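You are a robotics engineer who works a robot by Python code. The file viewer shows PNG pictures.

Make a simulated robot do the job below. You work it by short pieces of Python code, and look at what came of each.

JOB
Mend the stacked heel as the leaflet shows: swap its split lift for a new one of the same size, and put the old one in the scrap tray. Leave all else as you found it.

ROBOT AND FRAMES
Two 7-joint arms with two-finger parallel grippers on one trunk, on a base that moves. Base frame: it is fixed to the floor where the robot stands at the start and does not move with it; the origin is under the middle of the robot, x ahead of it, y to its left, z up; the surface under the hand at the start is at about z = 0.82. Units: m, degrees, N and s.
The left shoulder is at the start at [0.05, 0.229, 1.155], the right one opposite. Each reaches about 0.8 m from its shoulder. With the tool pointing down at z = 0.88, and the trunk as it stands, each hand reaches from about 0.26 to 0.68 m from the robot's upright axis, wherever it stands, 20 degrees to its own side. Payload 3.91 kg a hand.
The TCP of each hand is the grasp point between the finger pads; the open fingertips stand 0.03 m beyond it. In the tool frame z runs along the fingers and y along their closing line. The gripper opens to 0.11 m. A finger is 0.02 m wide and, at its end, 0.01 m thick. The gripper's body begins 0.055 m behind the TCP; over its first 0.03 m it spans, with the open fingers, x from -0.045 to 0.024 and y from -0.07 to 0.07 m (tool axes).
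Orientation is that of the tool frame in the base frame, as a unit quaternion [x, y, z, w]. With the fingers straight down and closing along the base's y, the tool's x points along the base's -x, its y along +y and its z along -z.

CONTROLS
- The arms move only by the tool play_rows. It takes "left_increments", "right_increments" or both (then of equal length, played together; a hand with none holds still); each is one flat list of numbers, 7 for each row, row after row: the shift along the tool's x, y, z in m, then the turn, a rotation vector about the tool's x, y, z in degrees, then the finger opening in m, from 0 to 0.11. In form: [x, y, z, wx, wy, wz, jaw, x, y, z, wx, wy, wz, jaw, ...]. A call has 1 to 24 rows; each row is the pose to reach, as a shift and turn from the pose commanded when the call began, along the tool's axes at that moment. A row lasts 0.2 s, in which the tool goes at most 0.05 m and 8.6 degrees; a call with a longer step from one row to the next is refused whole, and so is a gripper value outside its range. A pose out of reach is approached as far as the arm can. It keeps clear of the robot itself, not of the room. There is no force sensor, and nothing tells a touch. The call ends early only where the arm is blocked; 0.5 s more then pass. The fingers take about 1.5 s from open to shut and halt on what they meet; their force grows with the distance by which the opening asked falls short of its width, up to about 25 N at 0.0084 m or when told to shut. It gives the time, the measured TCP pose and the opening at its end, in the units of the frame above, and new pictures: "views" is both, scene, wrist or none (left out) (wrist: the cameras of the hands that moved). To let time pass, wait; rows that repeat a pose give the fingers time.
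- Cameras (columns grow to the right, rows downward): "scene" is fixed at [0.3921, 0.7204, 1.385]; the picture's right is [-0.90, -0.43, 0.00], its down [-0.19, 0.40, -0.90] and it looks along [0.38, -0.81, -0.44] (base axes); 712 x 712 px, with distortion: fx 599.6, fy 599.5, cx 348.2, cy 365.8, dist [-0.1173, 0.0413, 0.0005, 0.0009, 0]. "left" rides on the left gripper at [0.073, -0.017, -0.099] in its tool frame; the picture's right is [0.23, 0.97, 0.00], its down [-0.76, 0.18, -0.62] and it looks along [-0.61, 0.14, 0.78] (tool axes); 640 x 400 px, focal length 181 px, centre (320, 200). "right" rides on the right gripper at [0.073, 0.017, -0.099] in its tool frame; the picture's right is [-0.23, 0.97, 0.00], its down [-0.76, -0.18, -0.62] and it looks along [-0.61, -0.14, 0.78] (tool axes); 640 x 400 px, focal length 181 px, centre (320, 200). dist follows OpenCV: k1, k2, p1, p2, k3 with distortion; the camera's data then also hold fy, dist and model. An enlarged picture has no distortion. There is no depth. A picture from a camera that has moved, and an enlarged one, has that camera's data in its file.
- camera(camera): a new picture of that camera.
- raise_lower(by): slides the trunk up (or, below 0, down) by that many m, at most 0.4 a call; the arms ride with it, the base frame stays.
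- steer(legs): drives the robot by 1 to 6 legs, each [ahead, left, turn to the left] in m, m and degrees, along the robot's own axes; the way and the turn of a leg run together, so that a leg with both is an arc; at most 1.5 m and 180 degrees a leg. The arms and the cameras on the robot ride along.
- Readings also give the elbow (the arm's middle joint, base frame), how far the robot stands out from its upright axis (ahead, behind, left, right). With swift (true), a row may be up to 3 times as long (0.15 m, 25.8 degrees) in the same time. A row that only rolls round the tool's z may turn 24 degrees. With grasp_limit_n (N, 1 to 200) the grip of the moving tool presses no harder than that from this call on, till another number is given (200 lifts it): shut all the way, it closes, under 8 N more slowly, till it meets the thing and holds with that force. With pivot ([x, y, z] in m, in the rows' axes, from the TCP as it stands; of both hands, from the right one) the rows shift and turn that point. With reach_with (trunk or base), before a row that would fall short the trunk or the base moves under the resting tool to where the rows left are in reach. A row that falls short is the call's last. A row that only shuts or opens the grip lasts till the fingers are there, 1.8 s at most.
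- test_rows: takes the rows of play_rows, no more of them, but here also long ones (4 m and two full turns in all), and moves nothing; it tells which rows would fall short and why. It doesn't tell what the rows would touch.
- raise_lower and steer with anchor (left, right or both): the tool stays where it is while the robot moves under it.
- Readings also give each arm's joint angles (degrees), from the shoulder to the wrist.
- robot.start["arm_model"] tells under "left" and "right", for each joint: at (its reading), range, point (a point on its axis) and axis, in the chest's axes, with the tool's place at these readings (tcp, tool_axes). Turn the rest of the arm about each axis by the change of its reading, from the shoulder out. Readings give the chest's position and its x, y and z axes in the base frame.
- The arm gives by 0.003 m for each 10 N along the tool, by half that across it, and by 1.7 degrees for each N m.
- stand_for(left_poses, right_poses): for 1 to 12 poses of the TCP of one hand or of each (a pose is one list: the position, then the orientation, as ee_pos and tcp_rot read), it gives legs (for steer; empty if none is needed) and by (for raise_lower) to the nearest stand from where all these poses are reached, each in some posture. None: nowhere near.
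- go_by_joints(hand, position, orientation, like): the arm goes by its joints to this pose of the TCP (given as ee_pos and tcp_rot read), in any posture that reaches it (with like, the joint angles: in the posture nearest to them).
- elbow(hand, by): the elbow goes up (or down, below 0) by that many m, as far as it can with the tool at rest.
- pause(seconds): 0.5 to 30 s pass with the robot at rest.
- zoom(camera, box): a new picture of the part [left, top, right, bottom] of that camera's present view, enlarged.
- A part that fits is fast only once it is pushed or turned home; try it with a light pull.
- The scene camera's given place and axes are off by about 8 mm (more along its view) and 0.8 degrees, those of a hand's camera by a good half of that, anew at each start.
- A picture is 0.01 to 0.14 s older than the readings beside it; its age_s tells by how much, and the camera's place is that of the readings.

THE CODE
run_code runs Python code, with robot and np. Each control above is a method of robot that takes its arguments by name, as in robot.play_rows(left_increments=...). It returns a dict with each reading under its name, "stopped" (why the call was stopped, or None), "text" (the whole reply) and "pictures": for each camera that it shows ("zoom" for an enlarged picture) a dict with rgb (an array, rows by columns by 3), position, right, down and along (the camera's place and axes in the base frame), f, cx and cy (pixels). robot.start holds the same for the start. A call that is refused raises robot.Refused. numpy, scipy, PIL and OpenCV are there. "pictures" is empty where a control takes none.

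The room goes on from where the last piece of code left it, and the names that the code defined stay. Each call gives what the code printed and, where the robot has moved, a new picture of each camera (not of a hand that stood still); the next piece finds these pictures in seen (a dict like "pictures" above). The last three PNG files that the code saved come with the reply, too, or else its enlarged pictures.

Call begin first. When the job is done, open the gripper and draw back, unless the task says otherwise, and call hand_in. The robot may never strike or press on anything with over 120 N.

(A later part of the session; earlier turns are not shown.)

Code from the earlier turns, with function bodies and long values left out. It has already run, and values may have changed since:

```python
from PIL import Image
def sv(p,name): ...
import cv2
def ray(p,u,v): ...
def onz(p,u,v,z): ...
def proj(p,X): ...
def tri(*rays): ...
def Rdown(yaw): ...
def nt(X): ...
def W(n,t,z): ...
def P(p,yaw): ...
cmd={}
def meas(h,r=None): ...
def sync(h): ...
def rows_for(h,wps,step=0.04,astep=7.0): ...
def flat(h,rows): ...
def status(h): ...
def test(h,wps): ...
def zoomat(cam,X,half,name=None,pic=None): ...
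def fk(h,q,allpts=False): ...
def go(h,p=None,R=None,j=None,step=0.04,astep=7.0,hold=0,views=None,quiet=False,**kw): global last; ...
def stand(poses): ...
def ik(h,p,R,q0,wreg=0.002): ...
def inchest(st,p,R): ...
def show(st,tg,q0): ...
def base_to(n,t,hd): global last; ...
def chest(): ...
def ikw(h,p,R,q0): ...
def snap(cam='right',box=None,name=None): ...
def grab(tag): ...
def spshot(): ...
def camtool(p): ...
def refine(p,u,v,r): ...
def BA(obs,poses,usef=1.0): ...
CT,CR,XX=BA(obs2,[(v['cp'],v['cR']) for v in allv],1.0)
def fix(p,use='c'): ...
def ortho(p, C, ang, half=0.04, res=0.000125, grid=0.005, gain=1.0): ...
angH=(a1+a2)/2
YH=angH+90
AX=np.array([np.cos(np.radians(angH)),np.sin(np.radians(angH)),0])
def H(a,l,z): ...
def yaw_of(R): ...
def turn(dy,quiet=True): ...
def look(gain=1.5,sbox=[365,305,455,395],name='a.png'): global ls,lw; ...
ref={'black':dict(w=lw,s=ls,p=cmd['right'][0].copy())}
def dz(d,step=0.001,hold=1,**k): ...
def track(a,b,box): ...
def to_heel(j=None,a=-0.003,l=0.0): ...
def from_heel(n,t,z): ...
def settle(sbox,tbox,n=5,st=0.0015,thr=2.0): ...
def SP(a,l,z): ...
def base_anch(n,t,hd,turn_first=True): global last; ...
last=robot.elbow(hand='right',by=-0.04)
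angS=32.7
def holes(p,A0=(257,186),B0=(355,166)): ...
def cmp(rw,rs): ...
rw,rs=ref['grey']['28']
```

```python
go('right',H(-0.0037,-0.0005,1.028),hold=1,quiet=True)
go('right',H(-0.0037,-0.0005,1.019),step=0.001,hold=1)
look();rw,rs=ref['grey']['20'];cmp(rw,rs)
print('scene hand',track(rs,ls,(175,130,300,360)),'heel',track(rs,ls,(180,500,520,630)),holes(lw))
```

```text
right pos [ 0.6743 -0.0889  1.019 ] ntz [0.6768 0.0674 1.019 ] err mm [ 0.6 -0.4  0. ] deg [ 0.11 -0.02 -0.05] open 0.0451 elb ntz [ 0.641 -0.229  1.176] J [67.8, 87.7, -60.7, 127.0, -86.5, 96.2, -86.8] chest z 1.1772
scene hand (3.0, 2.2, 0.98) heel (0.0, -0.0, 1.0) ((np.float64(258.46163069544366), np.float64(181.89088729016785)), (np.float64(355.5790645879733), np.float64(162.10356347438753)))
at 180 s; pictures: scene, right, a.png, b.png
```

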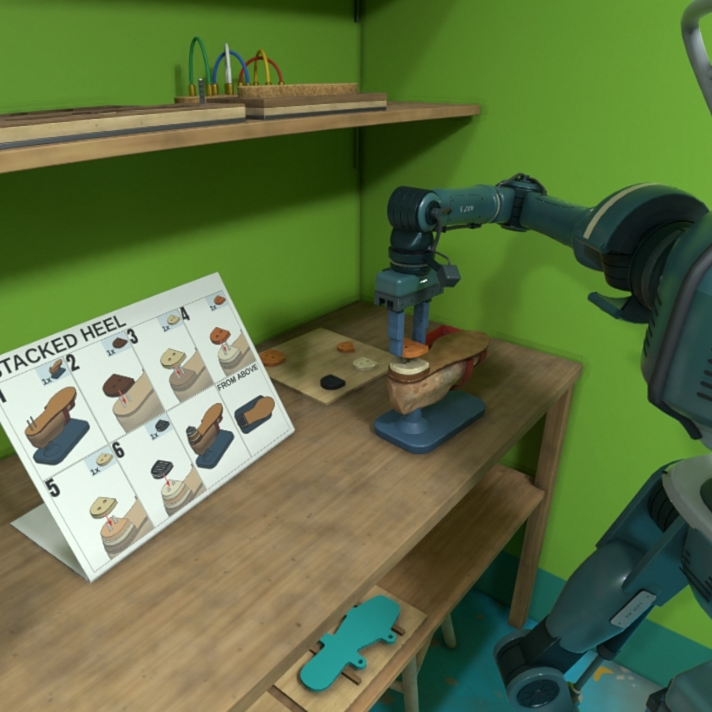

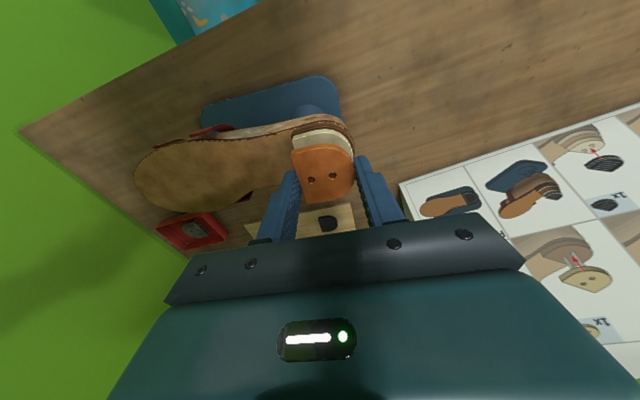

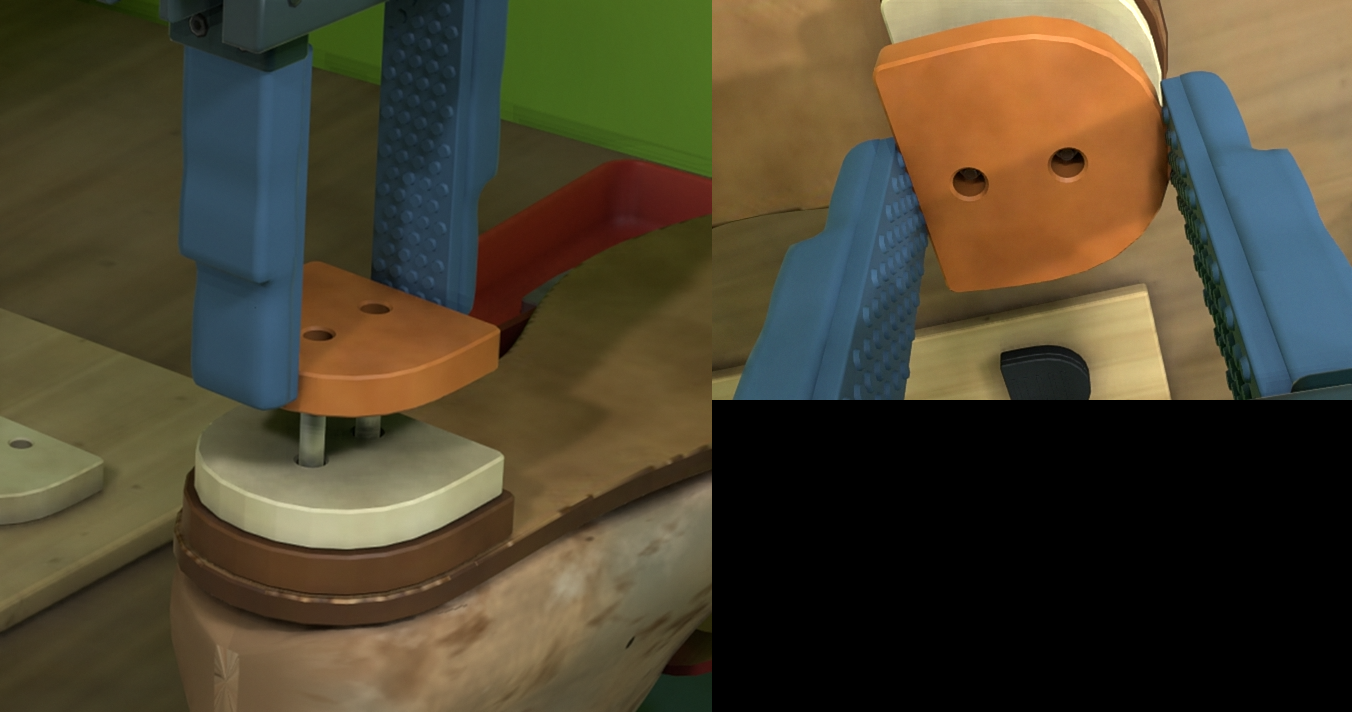

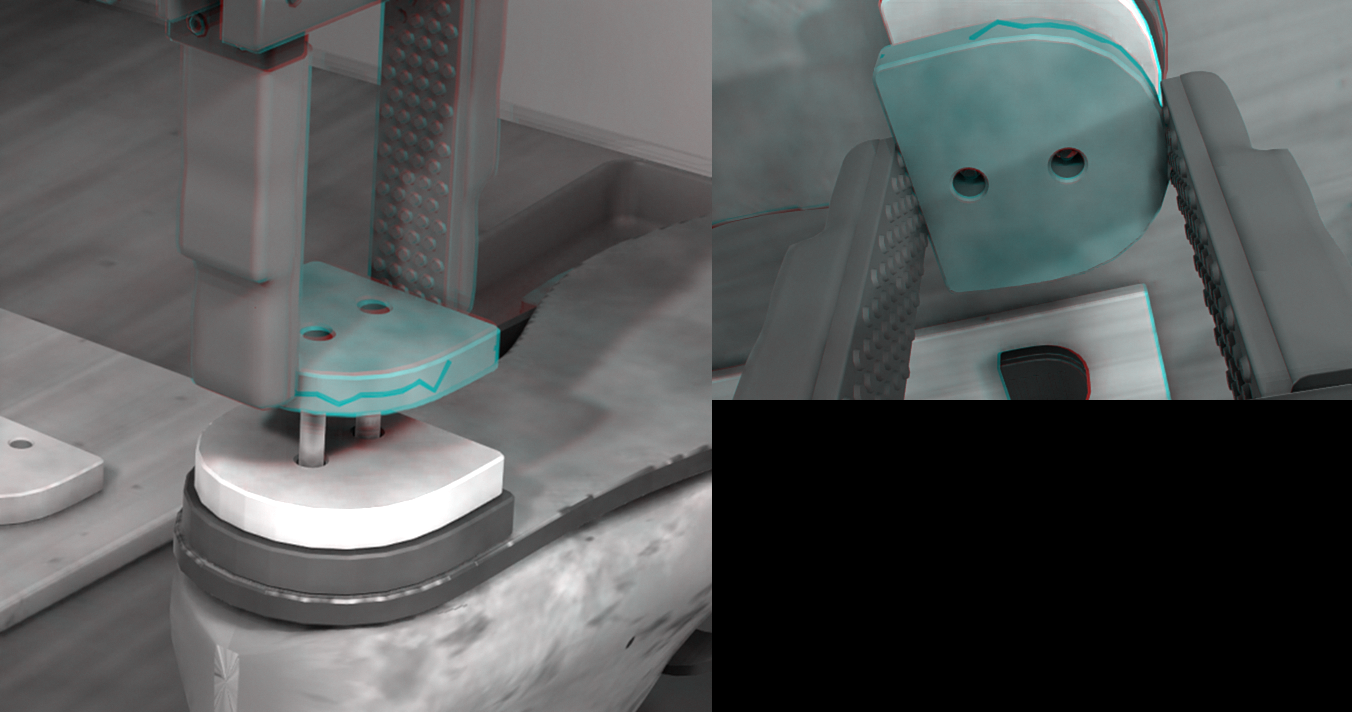

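```python
go('right',H(-0.0039,-0.0003,1.008),step=0.0015,hold=1)
look(name='c.png')
go('right',H(-0.0039,-0.0003,1.002),step=0.0015,hold=1)
settle([365,305,455,395],(180,200,300,460),n=4,st=0.0012,thr=2.0)
look();rw,rs=ref['grey']['w'],ref['grey']['s'];cmp(rw,rs)
print('scene hand',track(rs,ls,(175,230,300,460)),'heel',track(rs,ls,(180,520,520,630)),holes(lw))
```

```text
right pos [ 0.6751 -0.0888  1.0069] ntz [0.6775 0.0677 1.0069] err mm [ 1.1 -0.4 -1.1] deg [ 0.11 -0.02  0.06] open 0.0451 elb ntz [ 0.643 -0.23   1.176] J [66.5, 87.8, -61.7, 127.1, -87.9, 94.3, -87.0] chest z 1.1772
right pos [ 0.674  -0.0899  1.0016] ntz [0.6767 0.0664 1.0016] err mm [ 0.  -1.5 -0.4] deg [ 0.11 -0.02  0.06] open 0.0451 elb ntz [ 0.643 -0.232  1.173] J [65.7, 87.9, -62.2, 127.1, -88.7, 93.2, -87.1] chest z 1.1772
1.0008 [0.6742, -0.0891, 1.0006] (-0.1, 4.1, 0.98)
0.9996 [0.6742, -0.0891, 1.0001] (-0.1, 9.4, 0.97)
0.9984 [0.6749, -0.0888, 1.0005] (0.4, 9.8, 0.97)
scene hand (-1.3, -1.0, 0.97) heel (0.2, -0.1, 1.0) ((np.float64(258.0508607198748), np.float64(179.22613458528951)), (np.float64(356.18215892053973), np.float64(159.20764617691154)))
at 184 s; pictures: scene, right, c.png, a.png, b.png
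```

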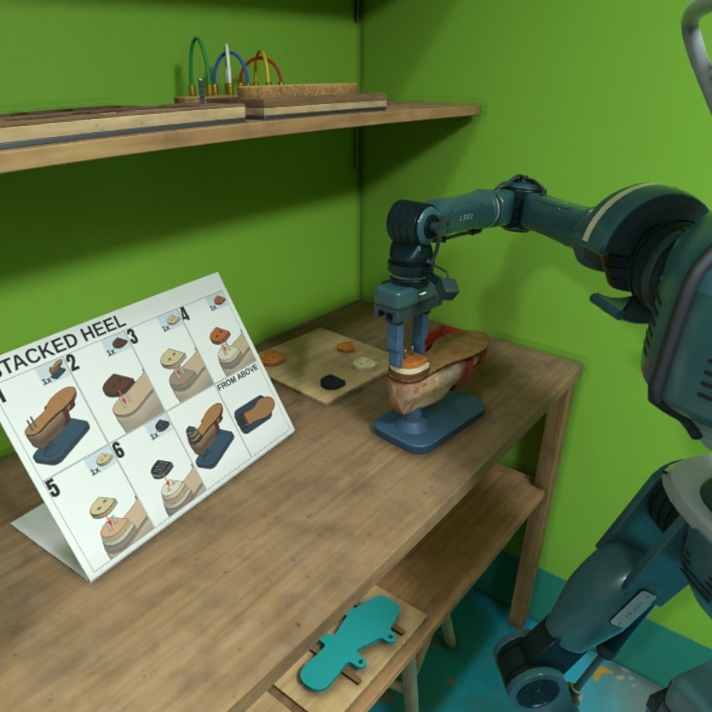

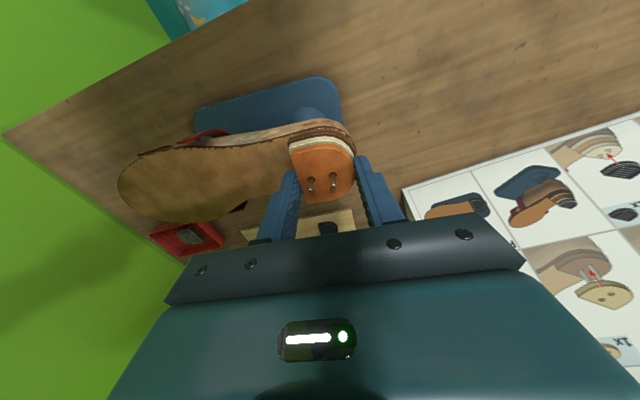

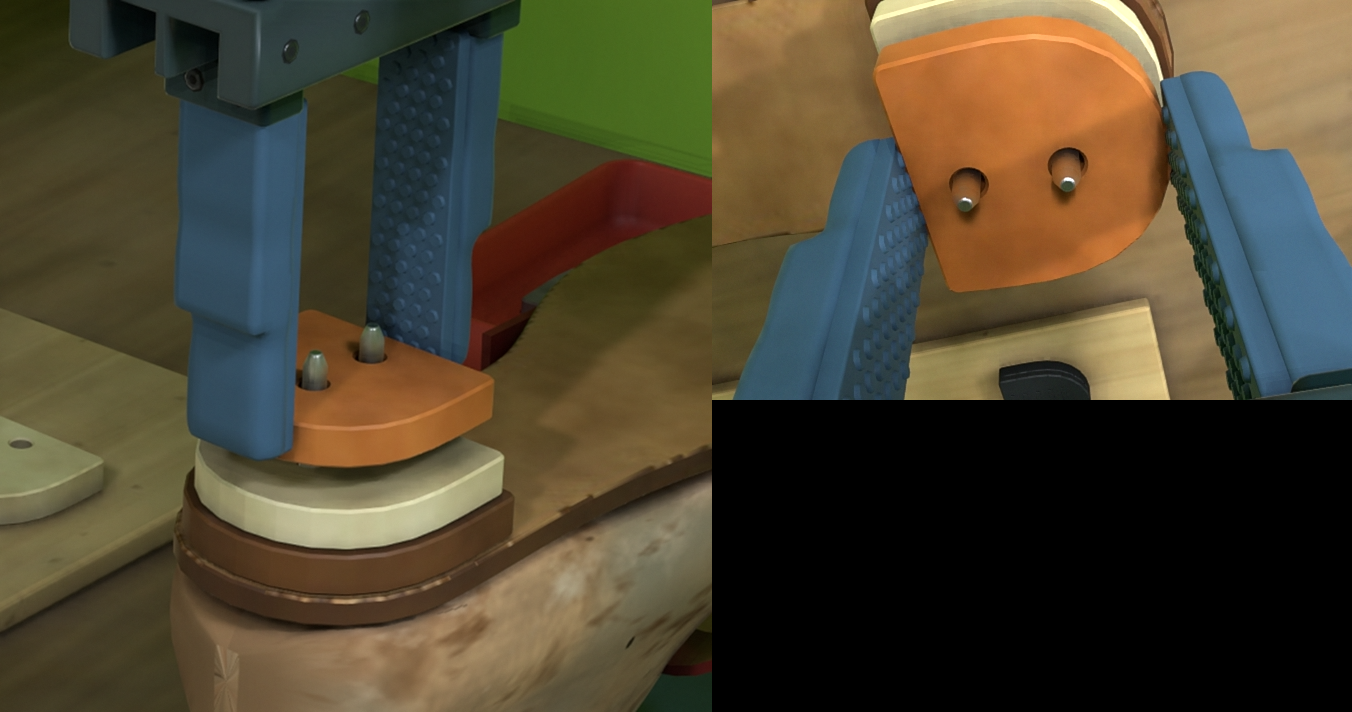

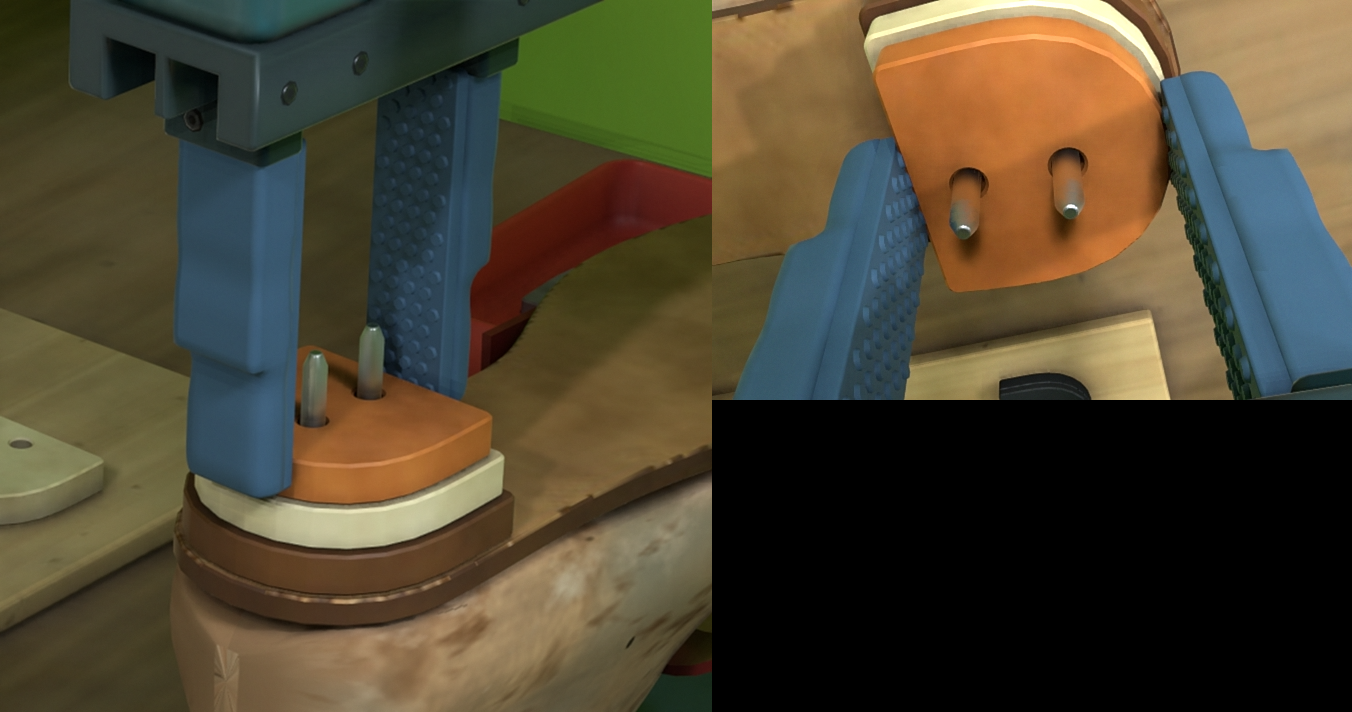

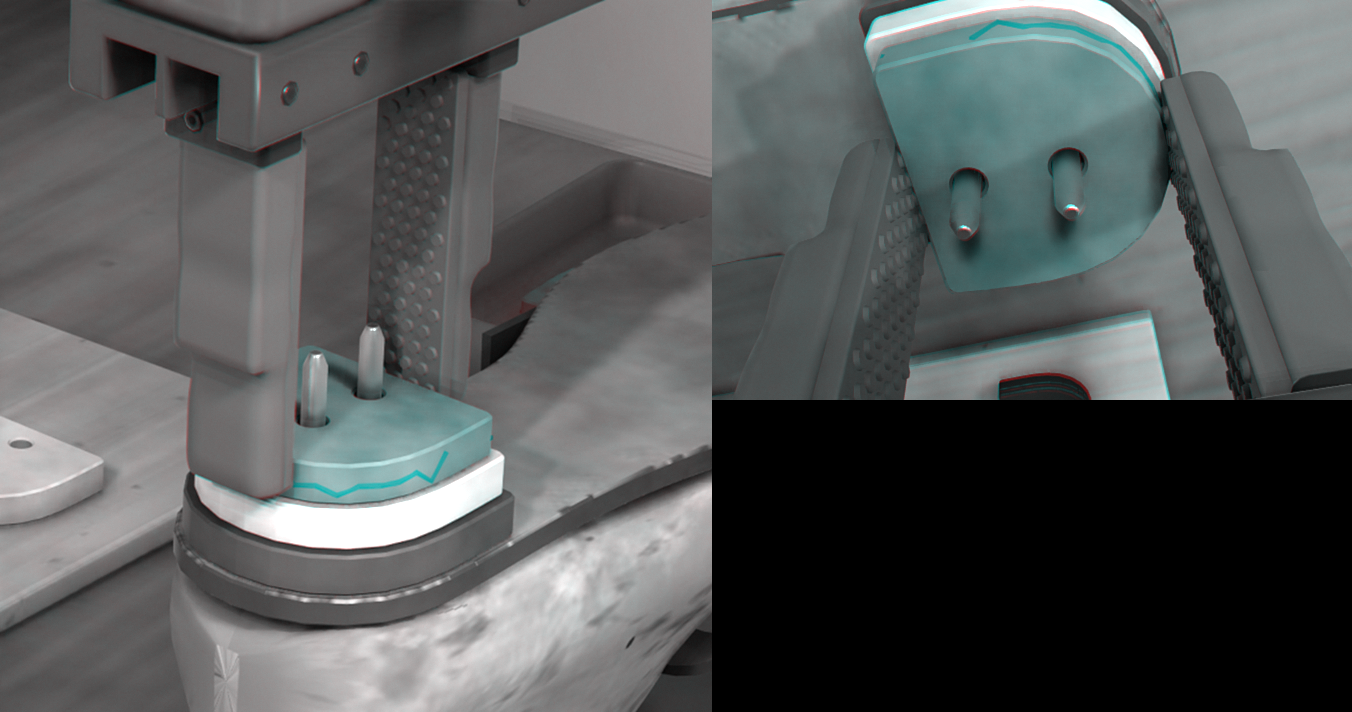

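```python
dz(-0.0015,hold=2,quiet=True);s=snap('scene',[365,305,455,395]);print(track(ls,s,(320,400,500,500)))
go('right',H(-0.0037,-0.0004,0.9995),hold=1,quiet=True)
go('right',j=0.062,hold=1,quiet=True)
look(name='c.png')
pk=ref['cream']['park'];print(nt(pk))
from_heel(nt(pk)[0],nt(pk)[1],0.88)
look(sbox=[315,320,405,410])
Image.fromarray(ortho(fix(lw),np.r_[pk[:2],0.838],angH,gain=1.5)).save('b.png')
```

```text
(0.4, 0.3, 1.0)
[ 0.885 -0.095  0.862]
right pos [ 0.8404 -0.2947  0.8799] ntz [ 0.8855 -0.095   0.8799] err mm [ 0.5 -0.1 -0.1] deg [ 0.13  0.09 -0.07] open 0.0623 elb ntz [ 0.639 -0.235  1.165] J [49.5, 88.7, -69.0, 75.0, -85.5, 71.0, -140.8] chest z 1.1772
at 193 s; pictures: scene, right, c.png, a.png, b.png
```

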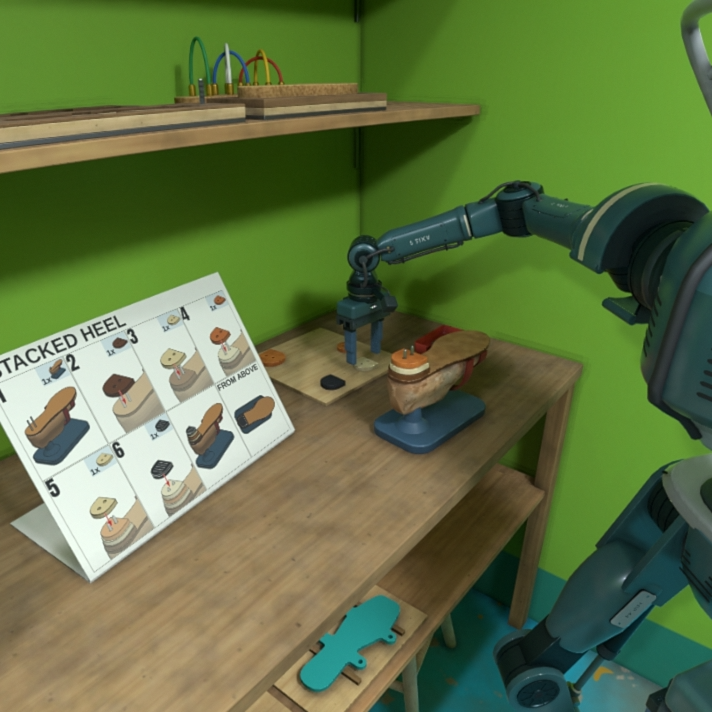

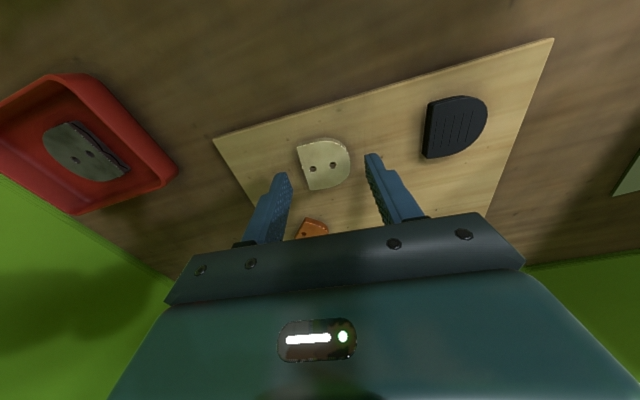

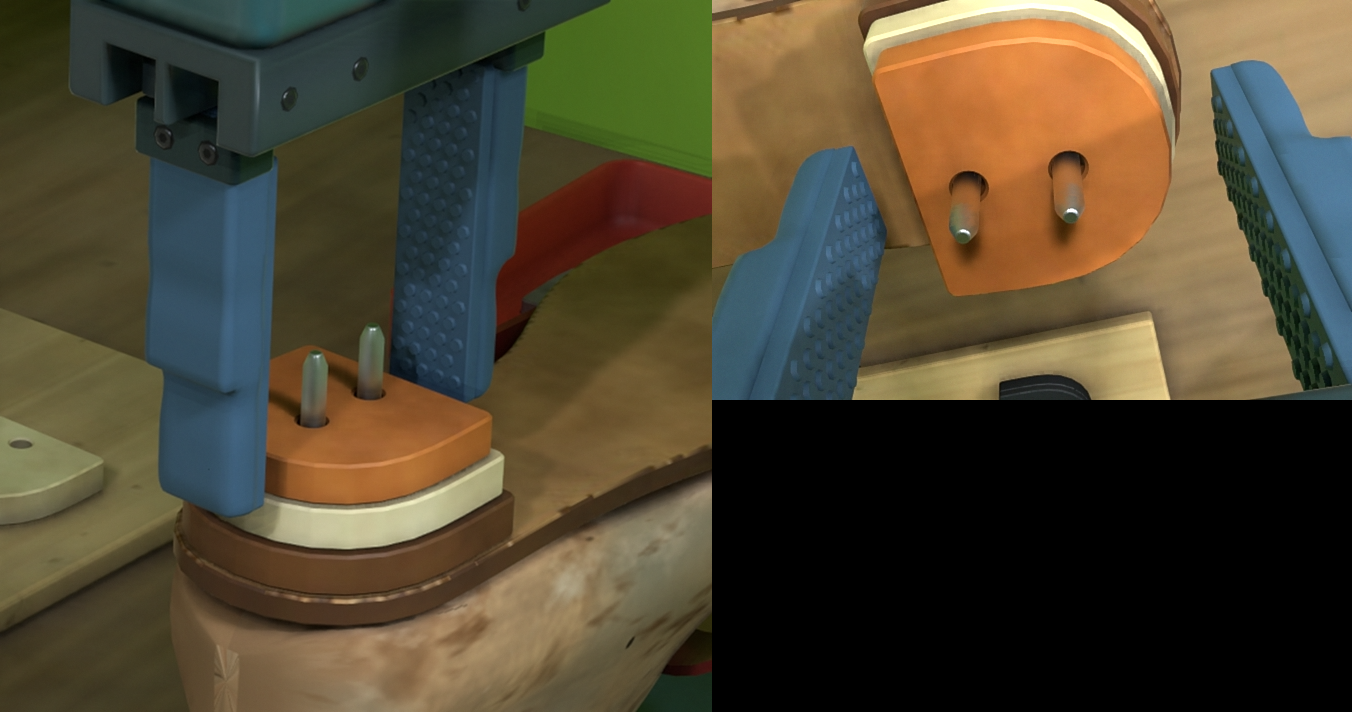

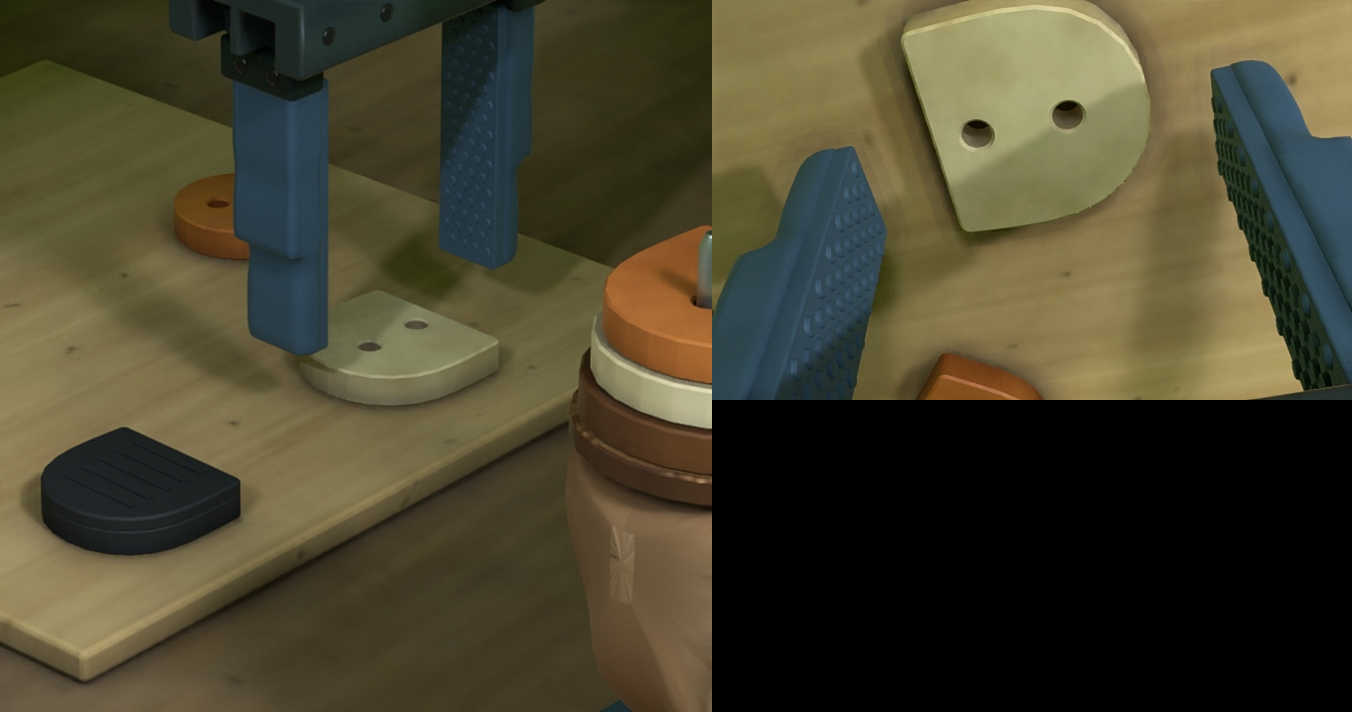

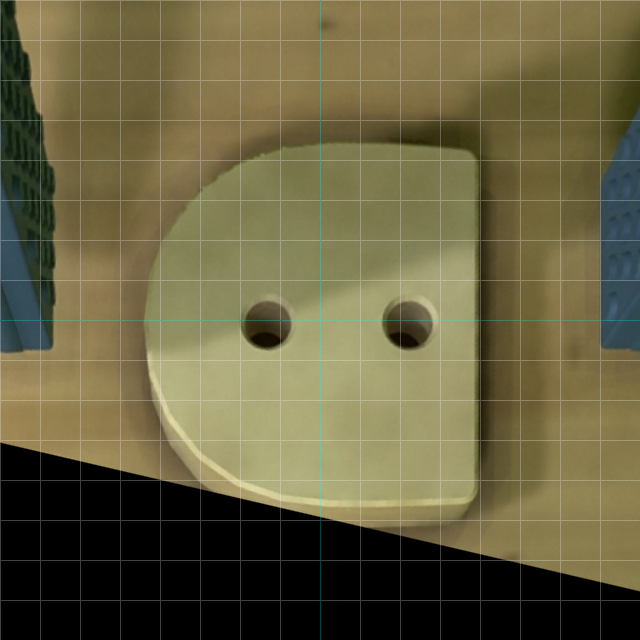

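```python
def px2tool(p,u,v,zt=0.024):
    d=CR.apply([(u-p['cx'])/p['f'],(v-p['cy'])/p['f'],1]);return CT+d*(zt-CT[2])/d[2]
def inhand(rw,box=(225,130,390,215)):
    w=snap(box=[255,140,395,227]);t=track(rw,w,box);u,v=(box[0]+box[2])/2,(box[1]+box[3])/2
    d=px2tool(w,u+t[0],v+t[1])-px2tool(w,u,v);print('inhand',t,np.round(d*1000,2));return d,t[2]
go('right',np.r_[pk[:2],0.8622]-0.0005*AX,step=0.007,hold=1,j=0.055)
d,m=inhand(ref['cream']['19'][0])
assert m>0.6 and np.linalg.norm(d)<0.003
if np.linalg.norm(d)>0.0004:
    go('right',cmd['right'][0]+cmd['right'][1].apply(d),hold=2,quiet=True);inhand(ref['cream']['19'][0])
go('right',j=0.0,hold=2)
dz(0.03,step=0.006,quiet=True)
d,m=inhand(ref['cream']['19'][0])
assert 0.039<last['right_opening']<0.042
to_heel(a=-0.0035,l=-0.0003)
go('right',H(-0.0035,-0.0003,1.029),step=0.005,hold=2)
look();rw,rs=ref['cream']['19'];cmp(rw,rs)
print('scene hand',track(rs,ls,(185,100,310,330)),'heel',track(rs,ls,(180,520,520,630)))
```

```text
right pos [ 0.8414 -0.2933  0.8608] ntz [ 0.8861 -0.0934  0.8608] err mm [ 1.3  0.8 -1.4] deg [0.04 0.23 0.06] open 0.0554 elb ntz [ 0.644 -0.232  1.158] J [48.0, 87.1, -69.9, 73.4, -85.3, 68.6, -141.2] chest z 1.1772
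inhand (-2.2, -1.8, 0.88) [ 0.44 -0.29 -0.  ]
inhand (-0.7, 1.3, 0.87) [-0.23 -0.18  0.  ]
right pos [ 0.8413 -0.2934  0.8611] ntz [ 0.8861 -0.0935  0.8611] err mm [ 1.7  0.8 -1.1] deg [ 0.11 -0.02 -0.07] open 0.0414 elb ntz [ 0.642 -0.232  1.158] J [48.0, 87.2, -70.0, 73.5, -85.2, 68.5, -141.2] chest z 1.1772
inhand (-0.9, 1.8, 0.9) [-0.32 -0.23  0.  ]
right pos [ 0.6757 -0.0897  1.0498] ntz [0.6783 0.067  1.0498] err mm [ 1.9 -0.9 -0.2] deg [-0.   -0.   -0.07] open 0.0414 elb ntz [ 0.648 -0.227  1.169] J [63.7, 86.3, -49.8, 125.8, -83.0, 102.2, -86.5] chest z 1.1772
right pos [ 0.6748 -0.0893  1.0279] ntz [0.6774 0.0672 1.0279] err mm [ 1.  -0.5 -1.1] deg [0.04 0.23 0.06] open 0.0414 elb ntz [ 0.644 -0.228  1.173] J [61.0, 87.1, -51.7, 126.5, -85.4, 98.3, -87.0] chest z 1.1772
scene hand (-0.7, -7.2, 0.98) heel (0.1, -0.1, 1.0)
at 203 s; pictures: scene, right, a.png, b.png
```

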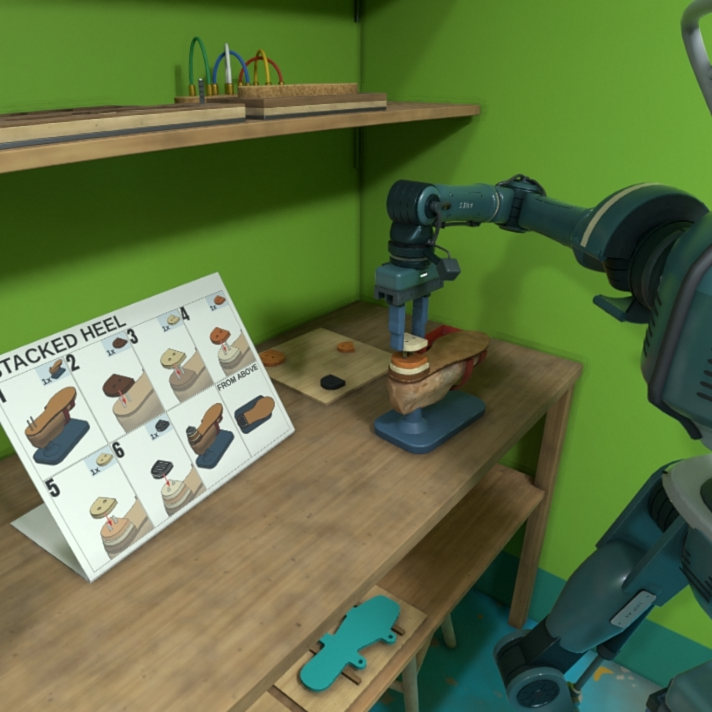

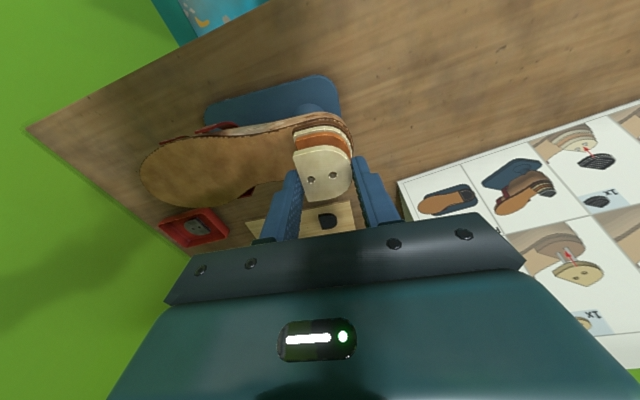

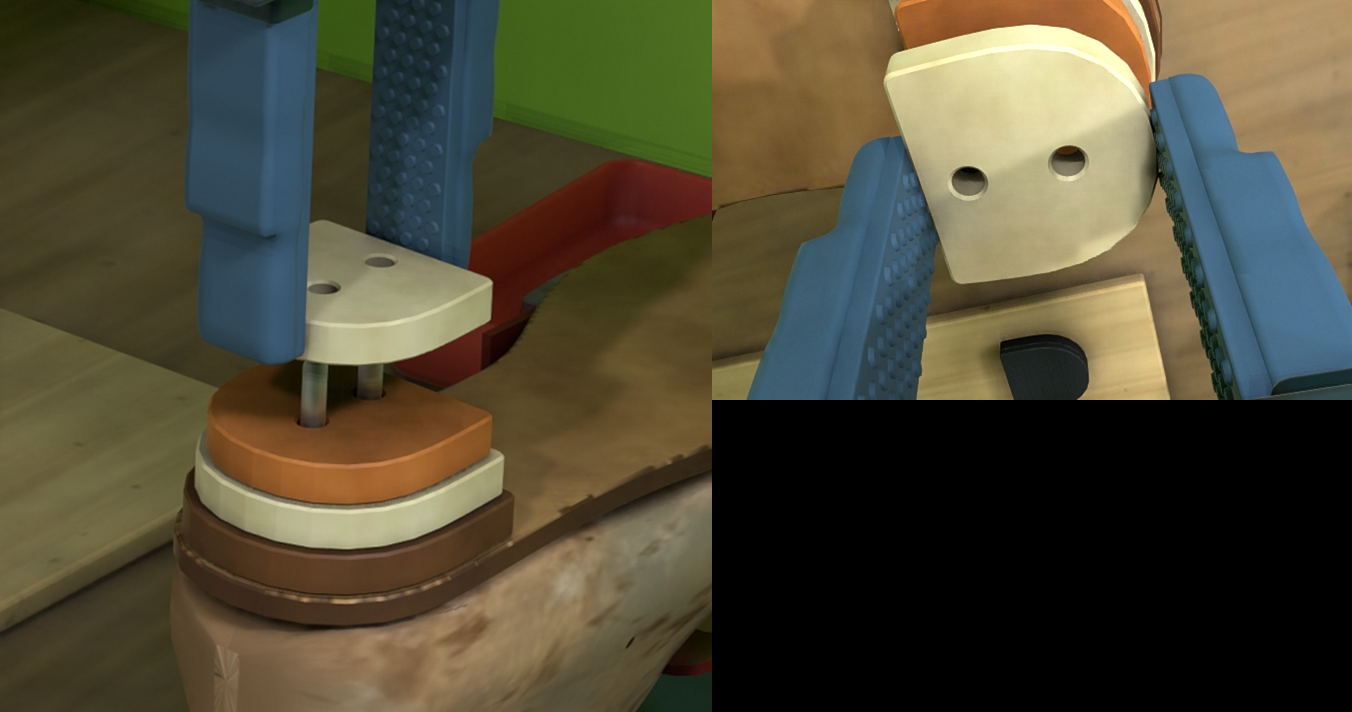

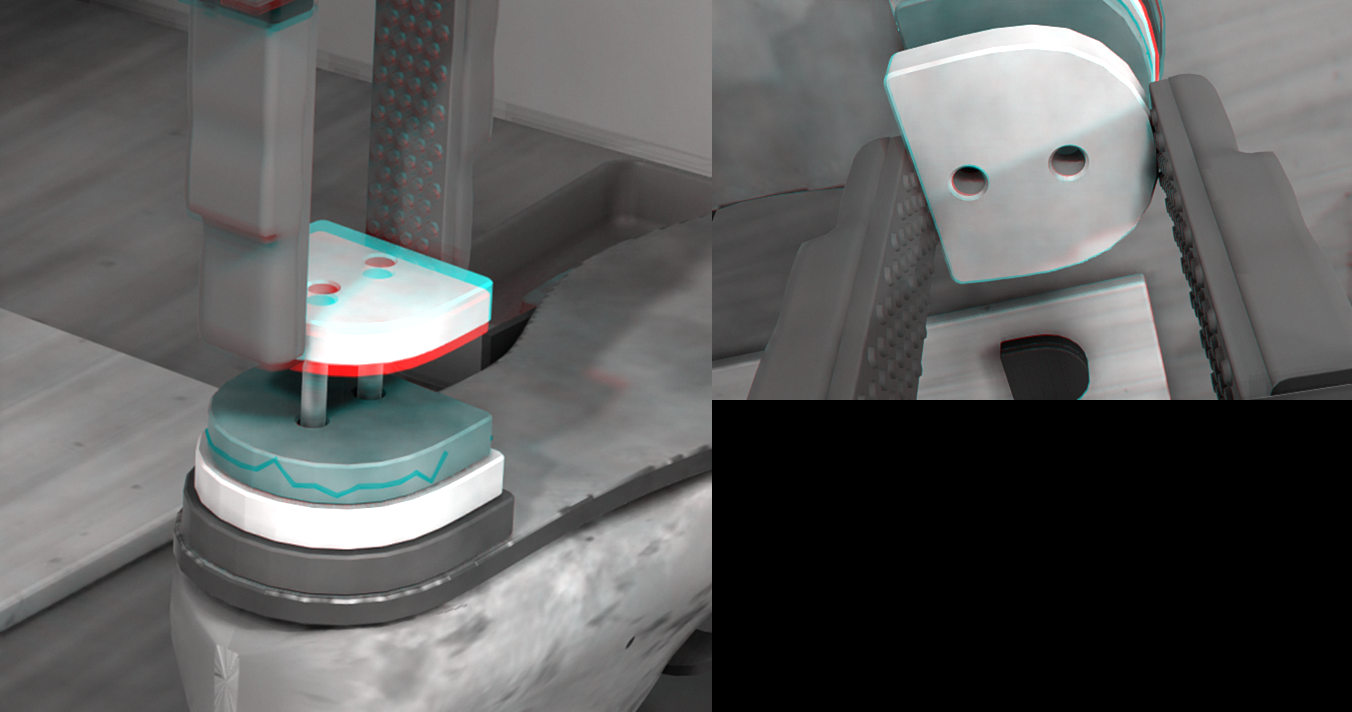

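```python
go('right',H(-0.0036,0.0007,1.028),hold=2,quiet=True)
s=snap('scene',[365,305,455,395]);print(track(ls,s,(310,240,480,340)))
go('right',H(-0.0036,0.0007,1.019),step=0.001,hold=1)
look();rw,rs=ref['cream']['13'];cmp(rw,rs)
print('scene hand',track(rs,ls,(185,130,310,360)),'heel',track(rs,ls,(180,520,520,630)));inhand(ref['cream']['19'][0])
```

```text
(-5.5, 2.7, 1.0)
right pos [ 0.6754 -0.0879  1.019 ] ntz [0.6776 0.0687 1.019 ] err mm [0.6 1.1 0. ] deg [ 0.11 -0.02 -0.07] open 0.0414 elb ntz [ 0.642 -0.227  1.174] J [59.9, 87.4, -52.5, 126.5, -86.5, 96.7, -87.3] chest z 1.1772
scene hand (-4.7, 2.6, 0.98) heel (0.1, -0.1, 1.0)
inhand (-1.1, 1.3, 0.98) [-0.21 -0.24  0.  ]
at 205 s; pictures: scene, right, a.png, b.png
```

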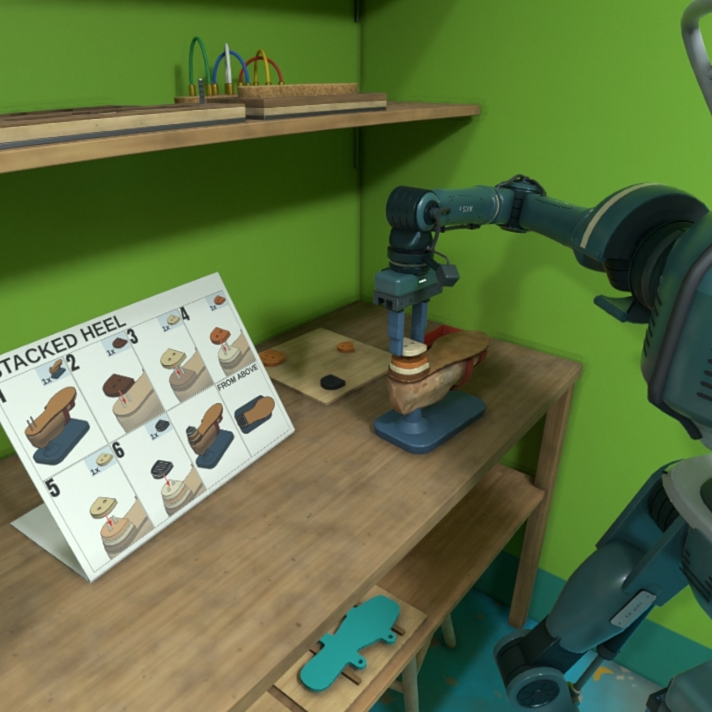

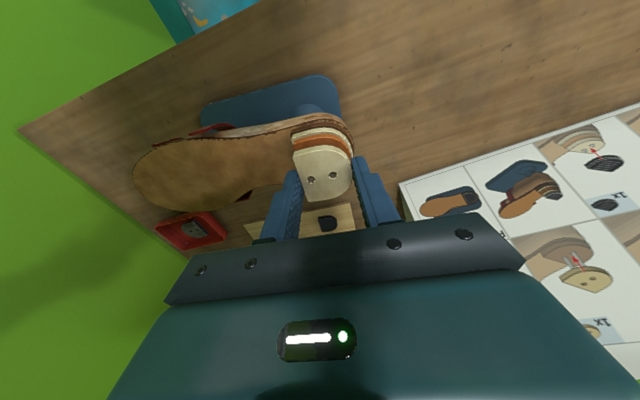

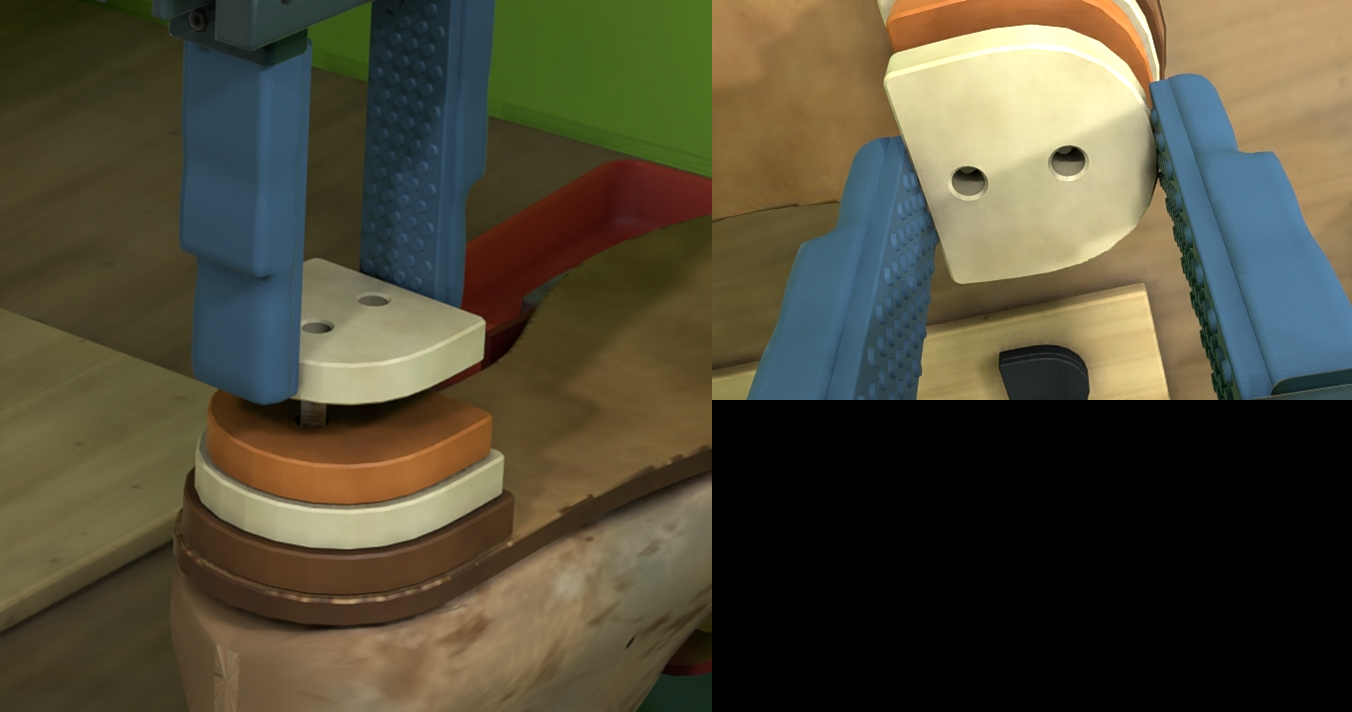

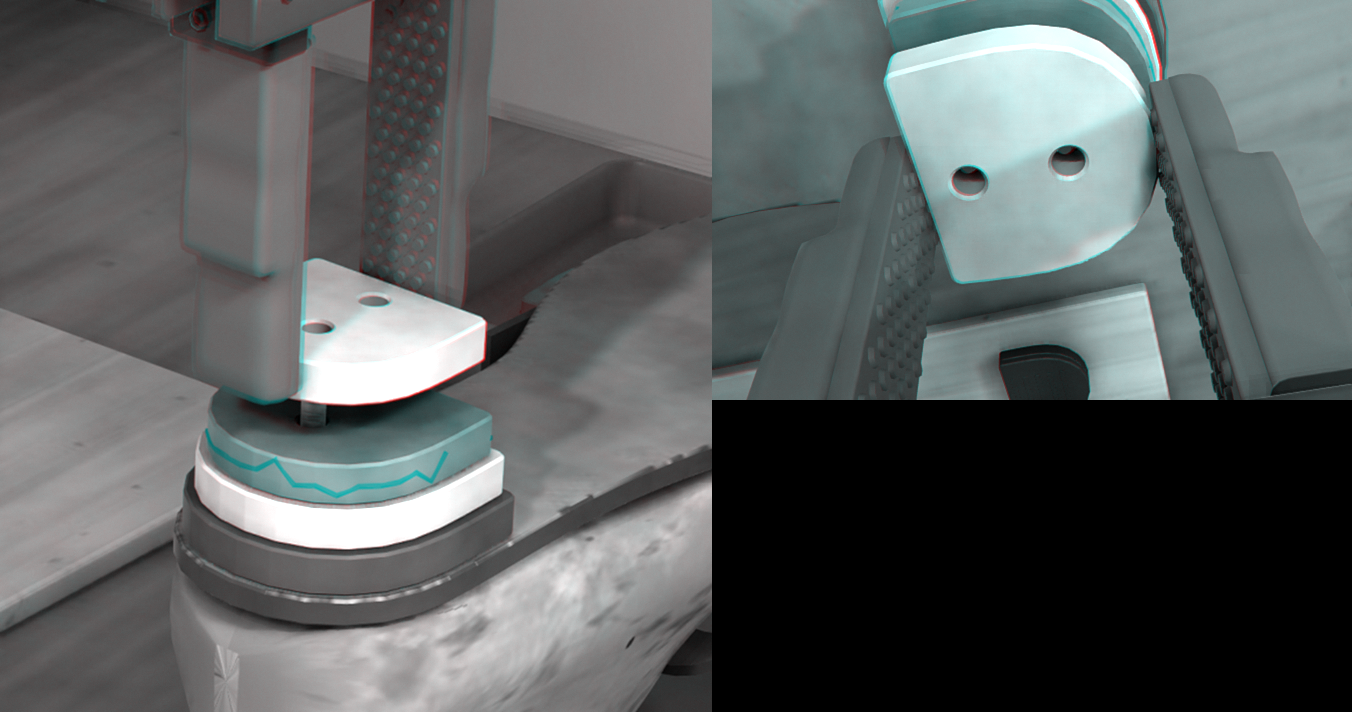

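```python
go('right',H(-0.0034,0.0005,1.0095),step=0.0015,hold=1)
settle([365,305,455,395],(180,170,300,420),n=5,st=0.0012,thr=2.0)
dz(-0.001,hold=1,quiet=True)
look();rw,rs=ref['cream']['w'],ref['cream']['s'];cmp(rw,rs)
print('piece',track(rs,ls,(330,310,490,440)),'heel',track(rs,ls,(180,520,520,630)))
```

```text
right pos [ 0.6746 -0.0886  1.0095] ntz [0.677  0.0678 1.0095] err mm [0.  0.5 0. ] deg [ 0.11 -0.02 -0.07] open 0.0414 elb ntz [ 0.644 -0.23   1.171] J [58.7, 87.6, -53.4, 126.8, -87.7, 94.9, -87.4] chest z 1.1772
1.0083 [0.6757, -0.0886, 1.0082] (-0.3, 3.1, 0.98)
1.0071 [0.6754, -0.0899, 1.0065] (-0.4, 8.3, 0.96)
1.0059 [0.6753, -0.0899, 1.0065] (-0.1, 10.3, 0.96)
1.0047 [0.6753, -0.0899, 1.0065] (-0.0, 10.4, 0.96)
piece (0.9, 1.2, 0.99) heel (0.3, 0.0, 1.0)
at 210 s; pictures: scene, right, a.png, b.png
```

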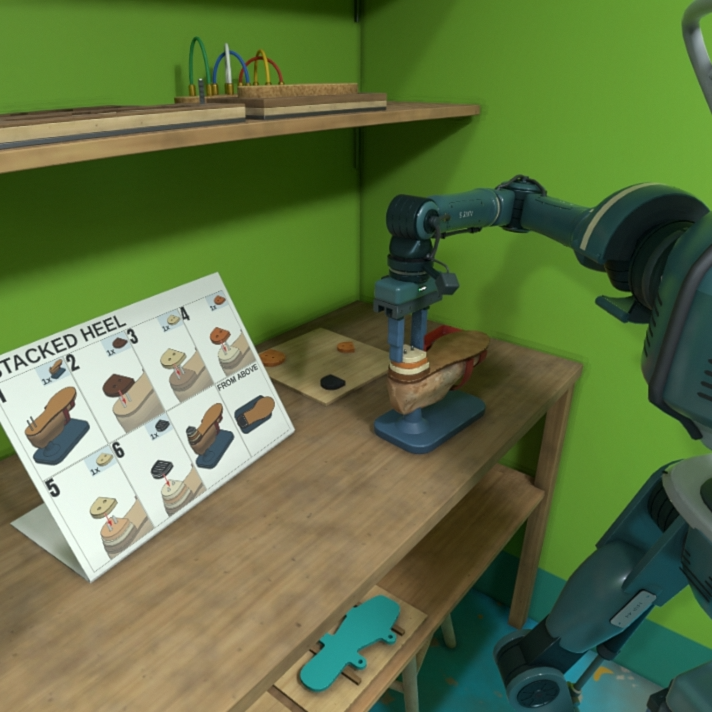

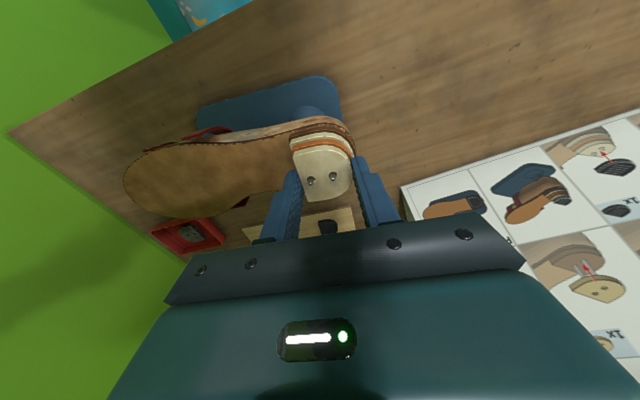

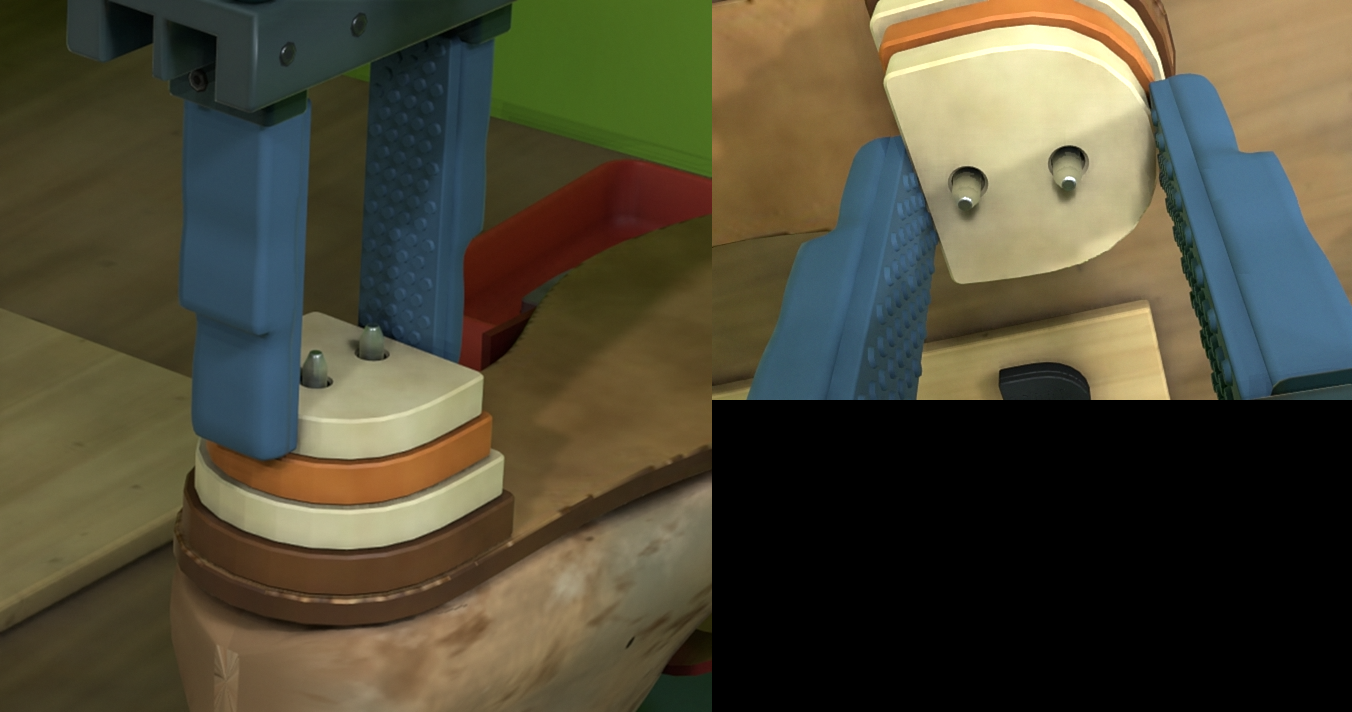

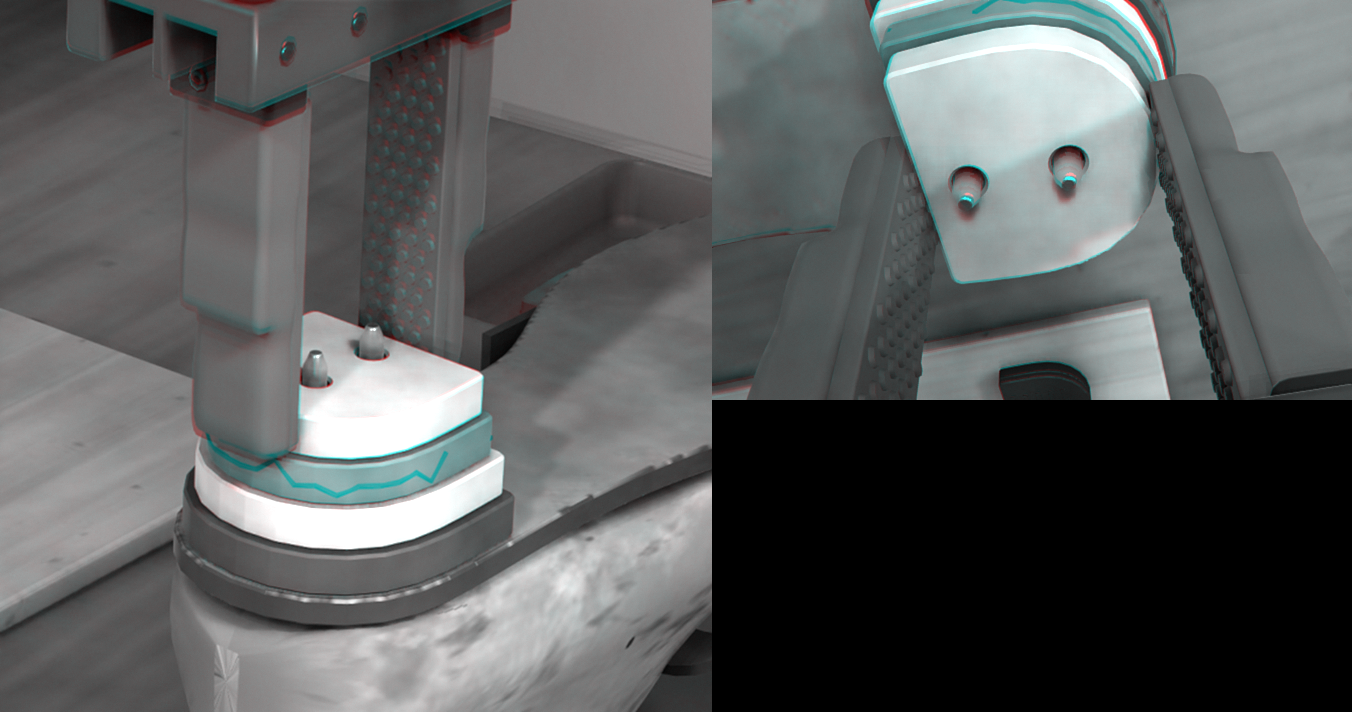

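```python
go('right',H(-0.0034,0.0005,1.0068),hold=1,quiet=True)
go('right',j=0.058,hold=1,quiet=True)
pk=ref['black']['park'];print(nt(pk))
from_heel(nt(pk)[0],nt(pk)[1],0.882)
look(sbox=[285,340,375,430])
Image.fromarray(ortho(fix(lw),np.r_[pk[:2],0.841],angH,gain=2.5)).save('b.png')
```

```text
[0.885 0.01  0.863]
right pos [ 0.8658 -0.1919  0.8813] ntz [0.8867 0.0109 0.8813] err mm [ 1.9  0.5 -0.7] deg [0.15 0.21 0.06] open 0.0583 elb ntz [ 0.663 -0.186  1.124] J [48.1, 75.2, -56.1, 74.8, -97.6, 80.8, -129.1] chest z 1.1772
at 217 s; pictures: scene, right, a.png, b.png
```

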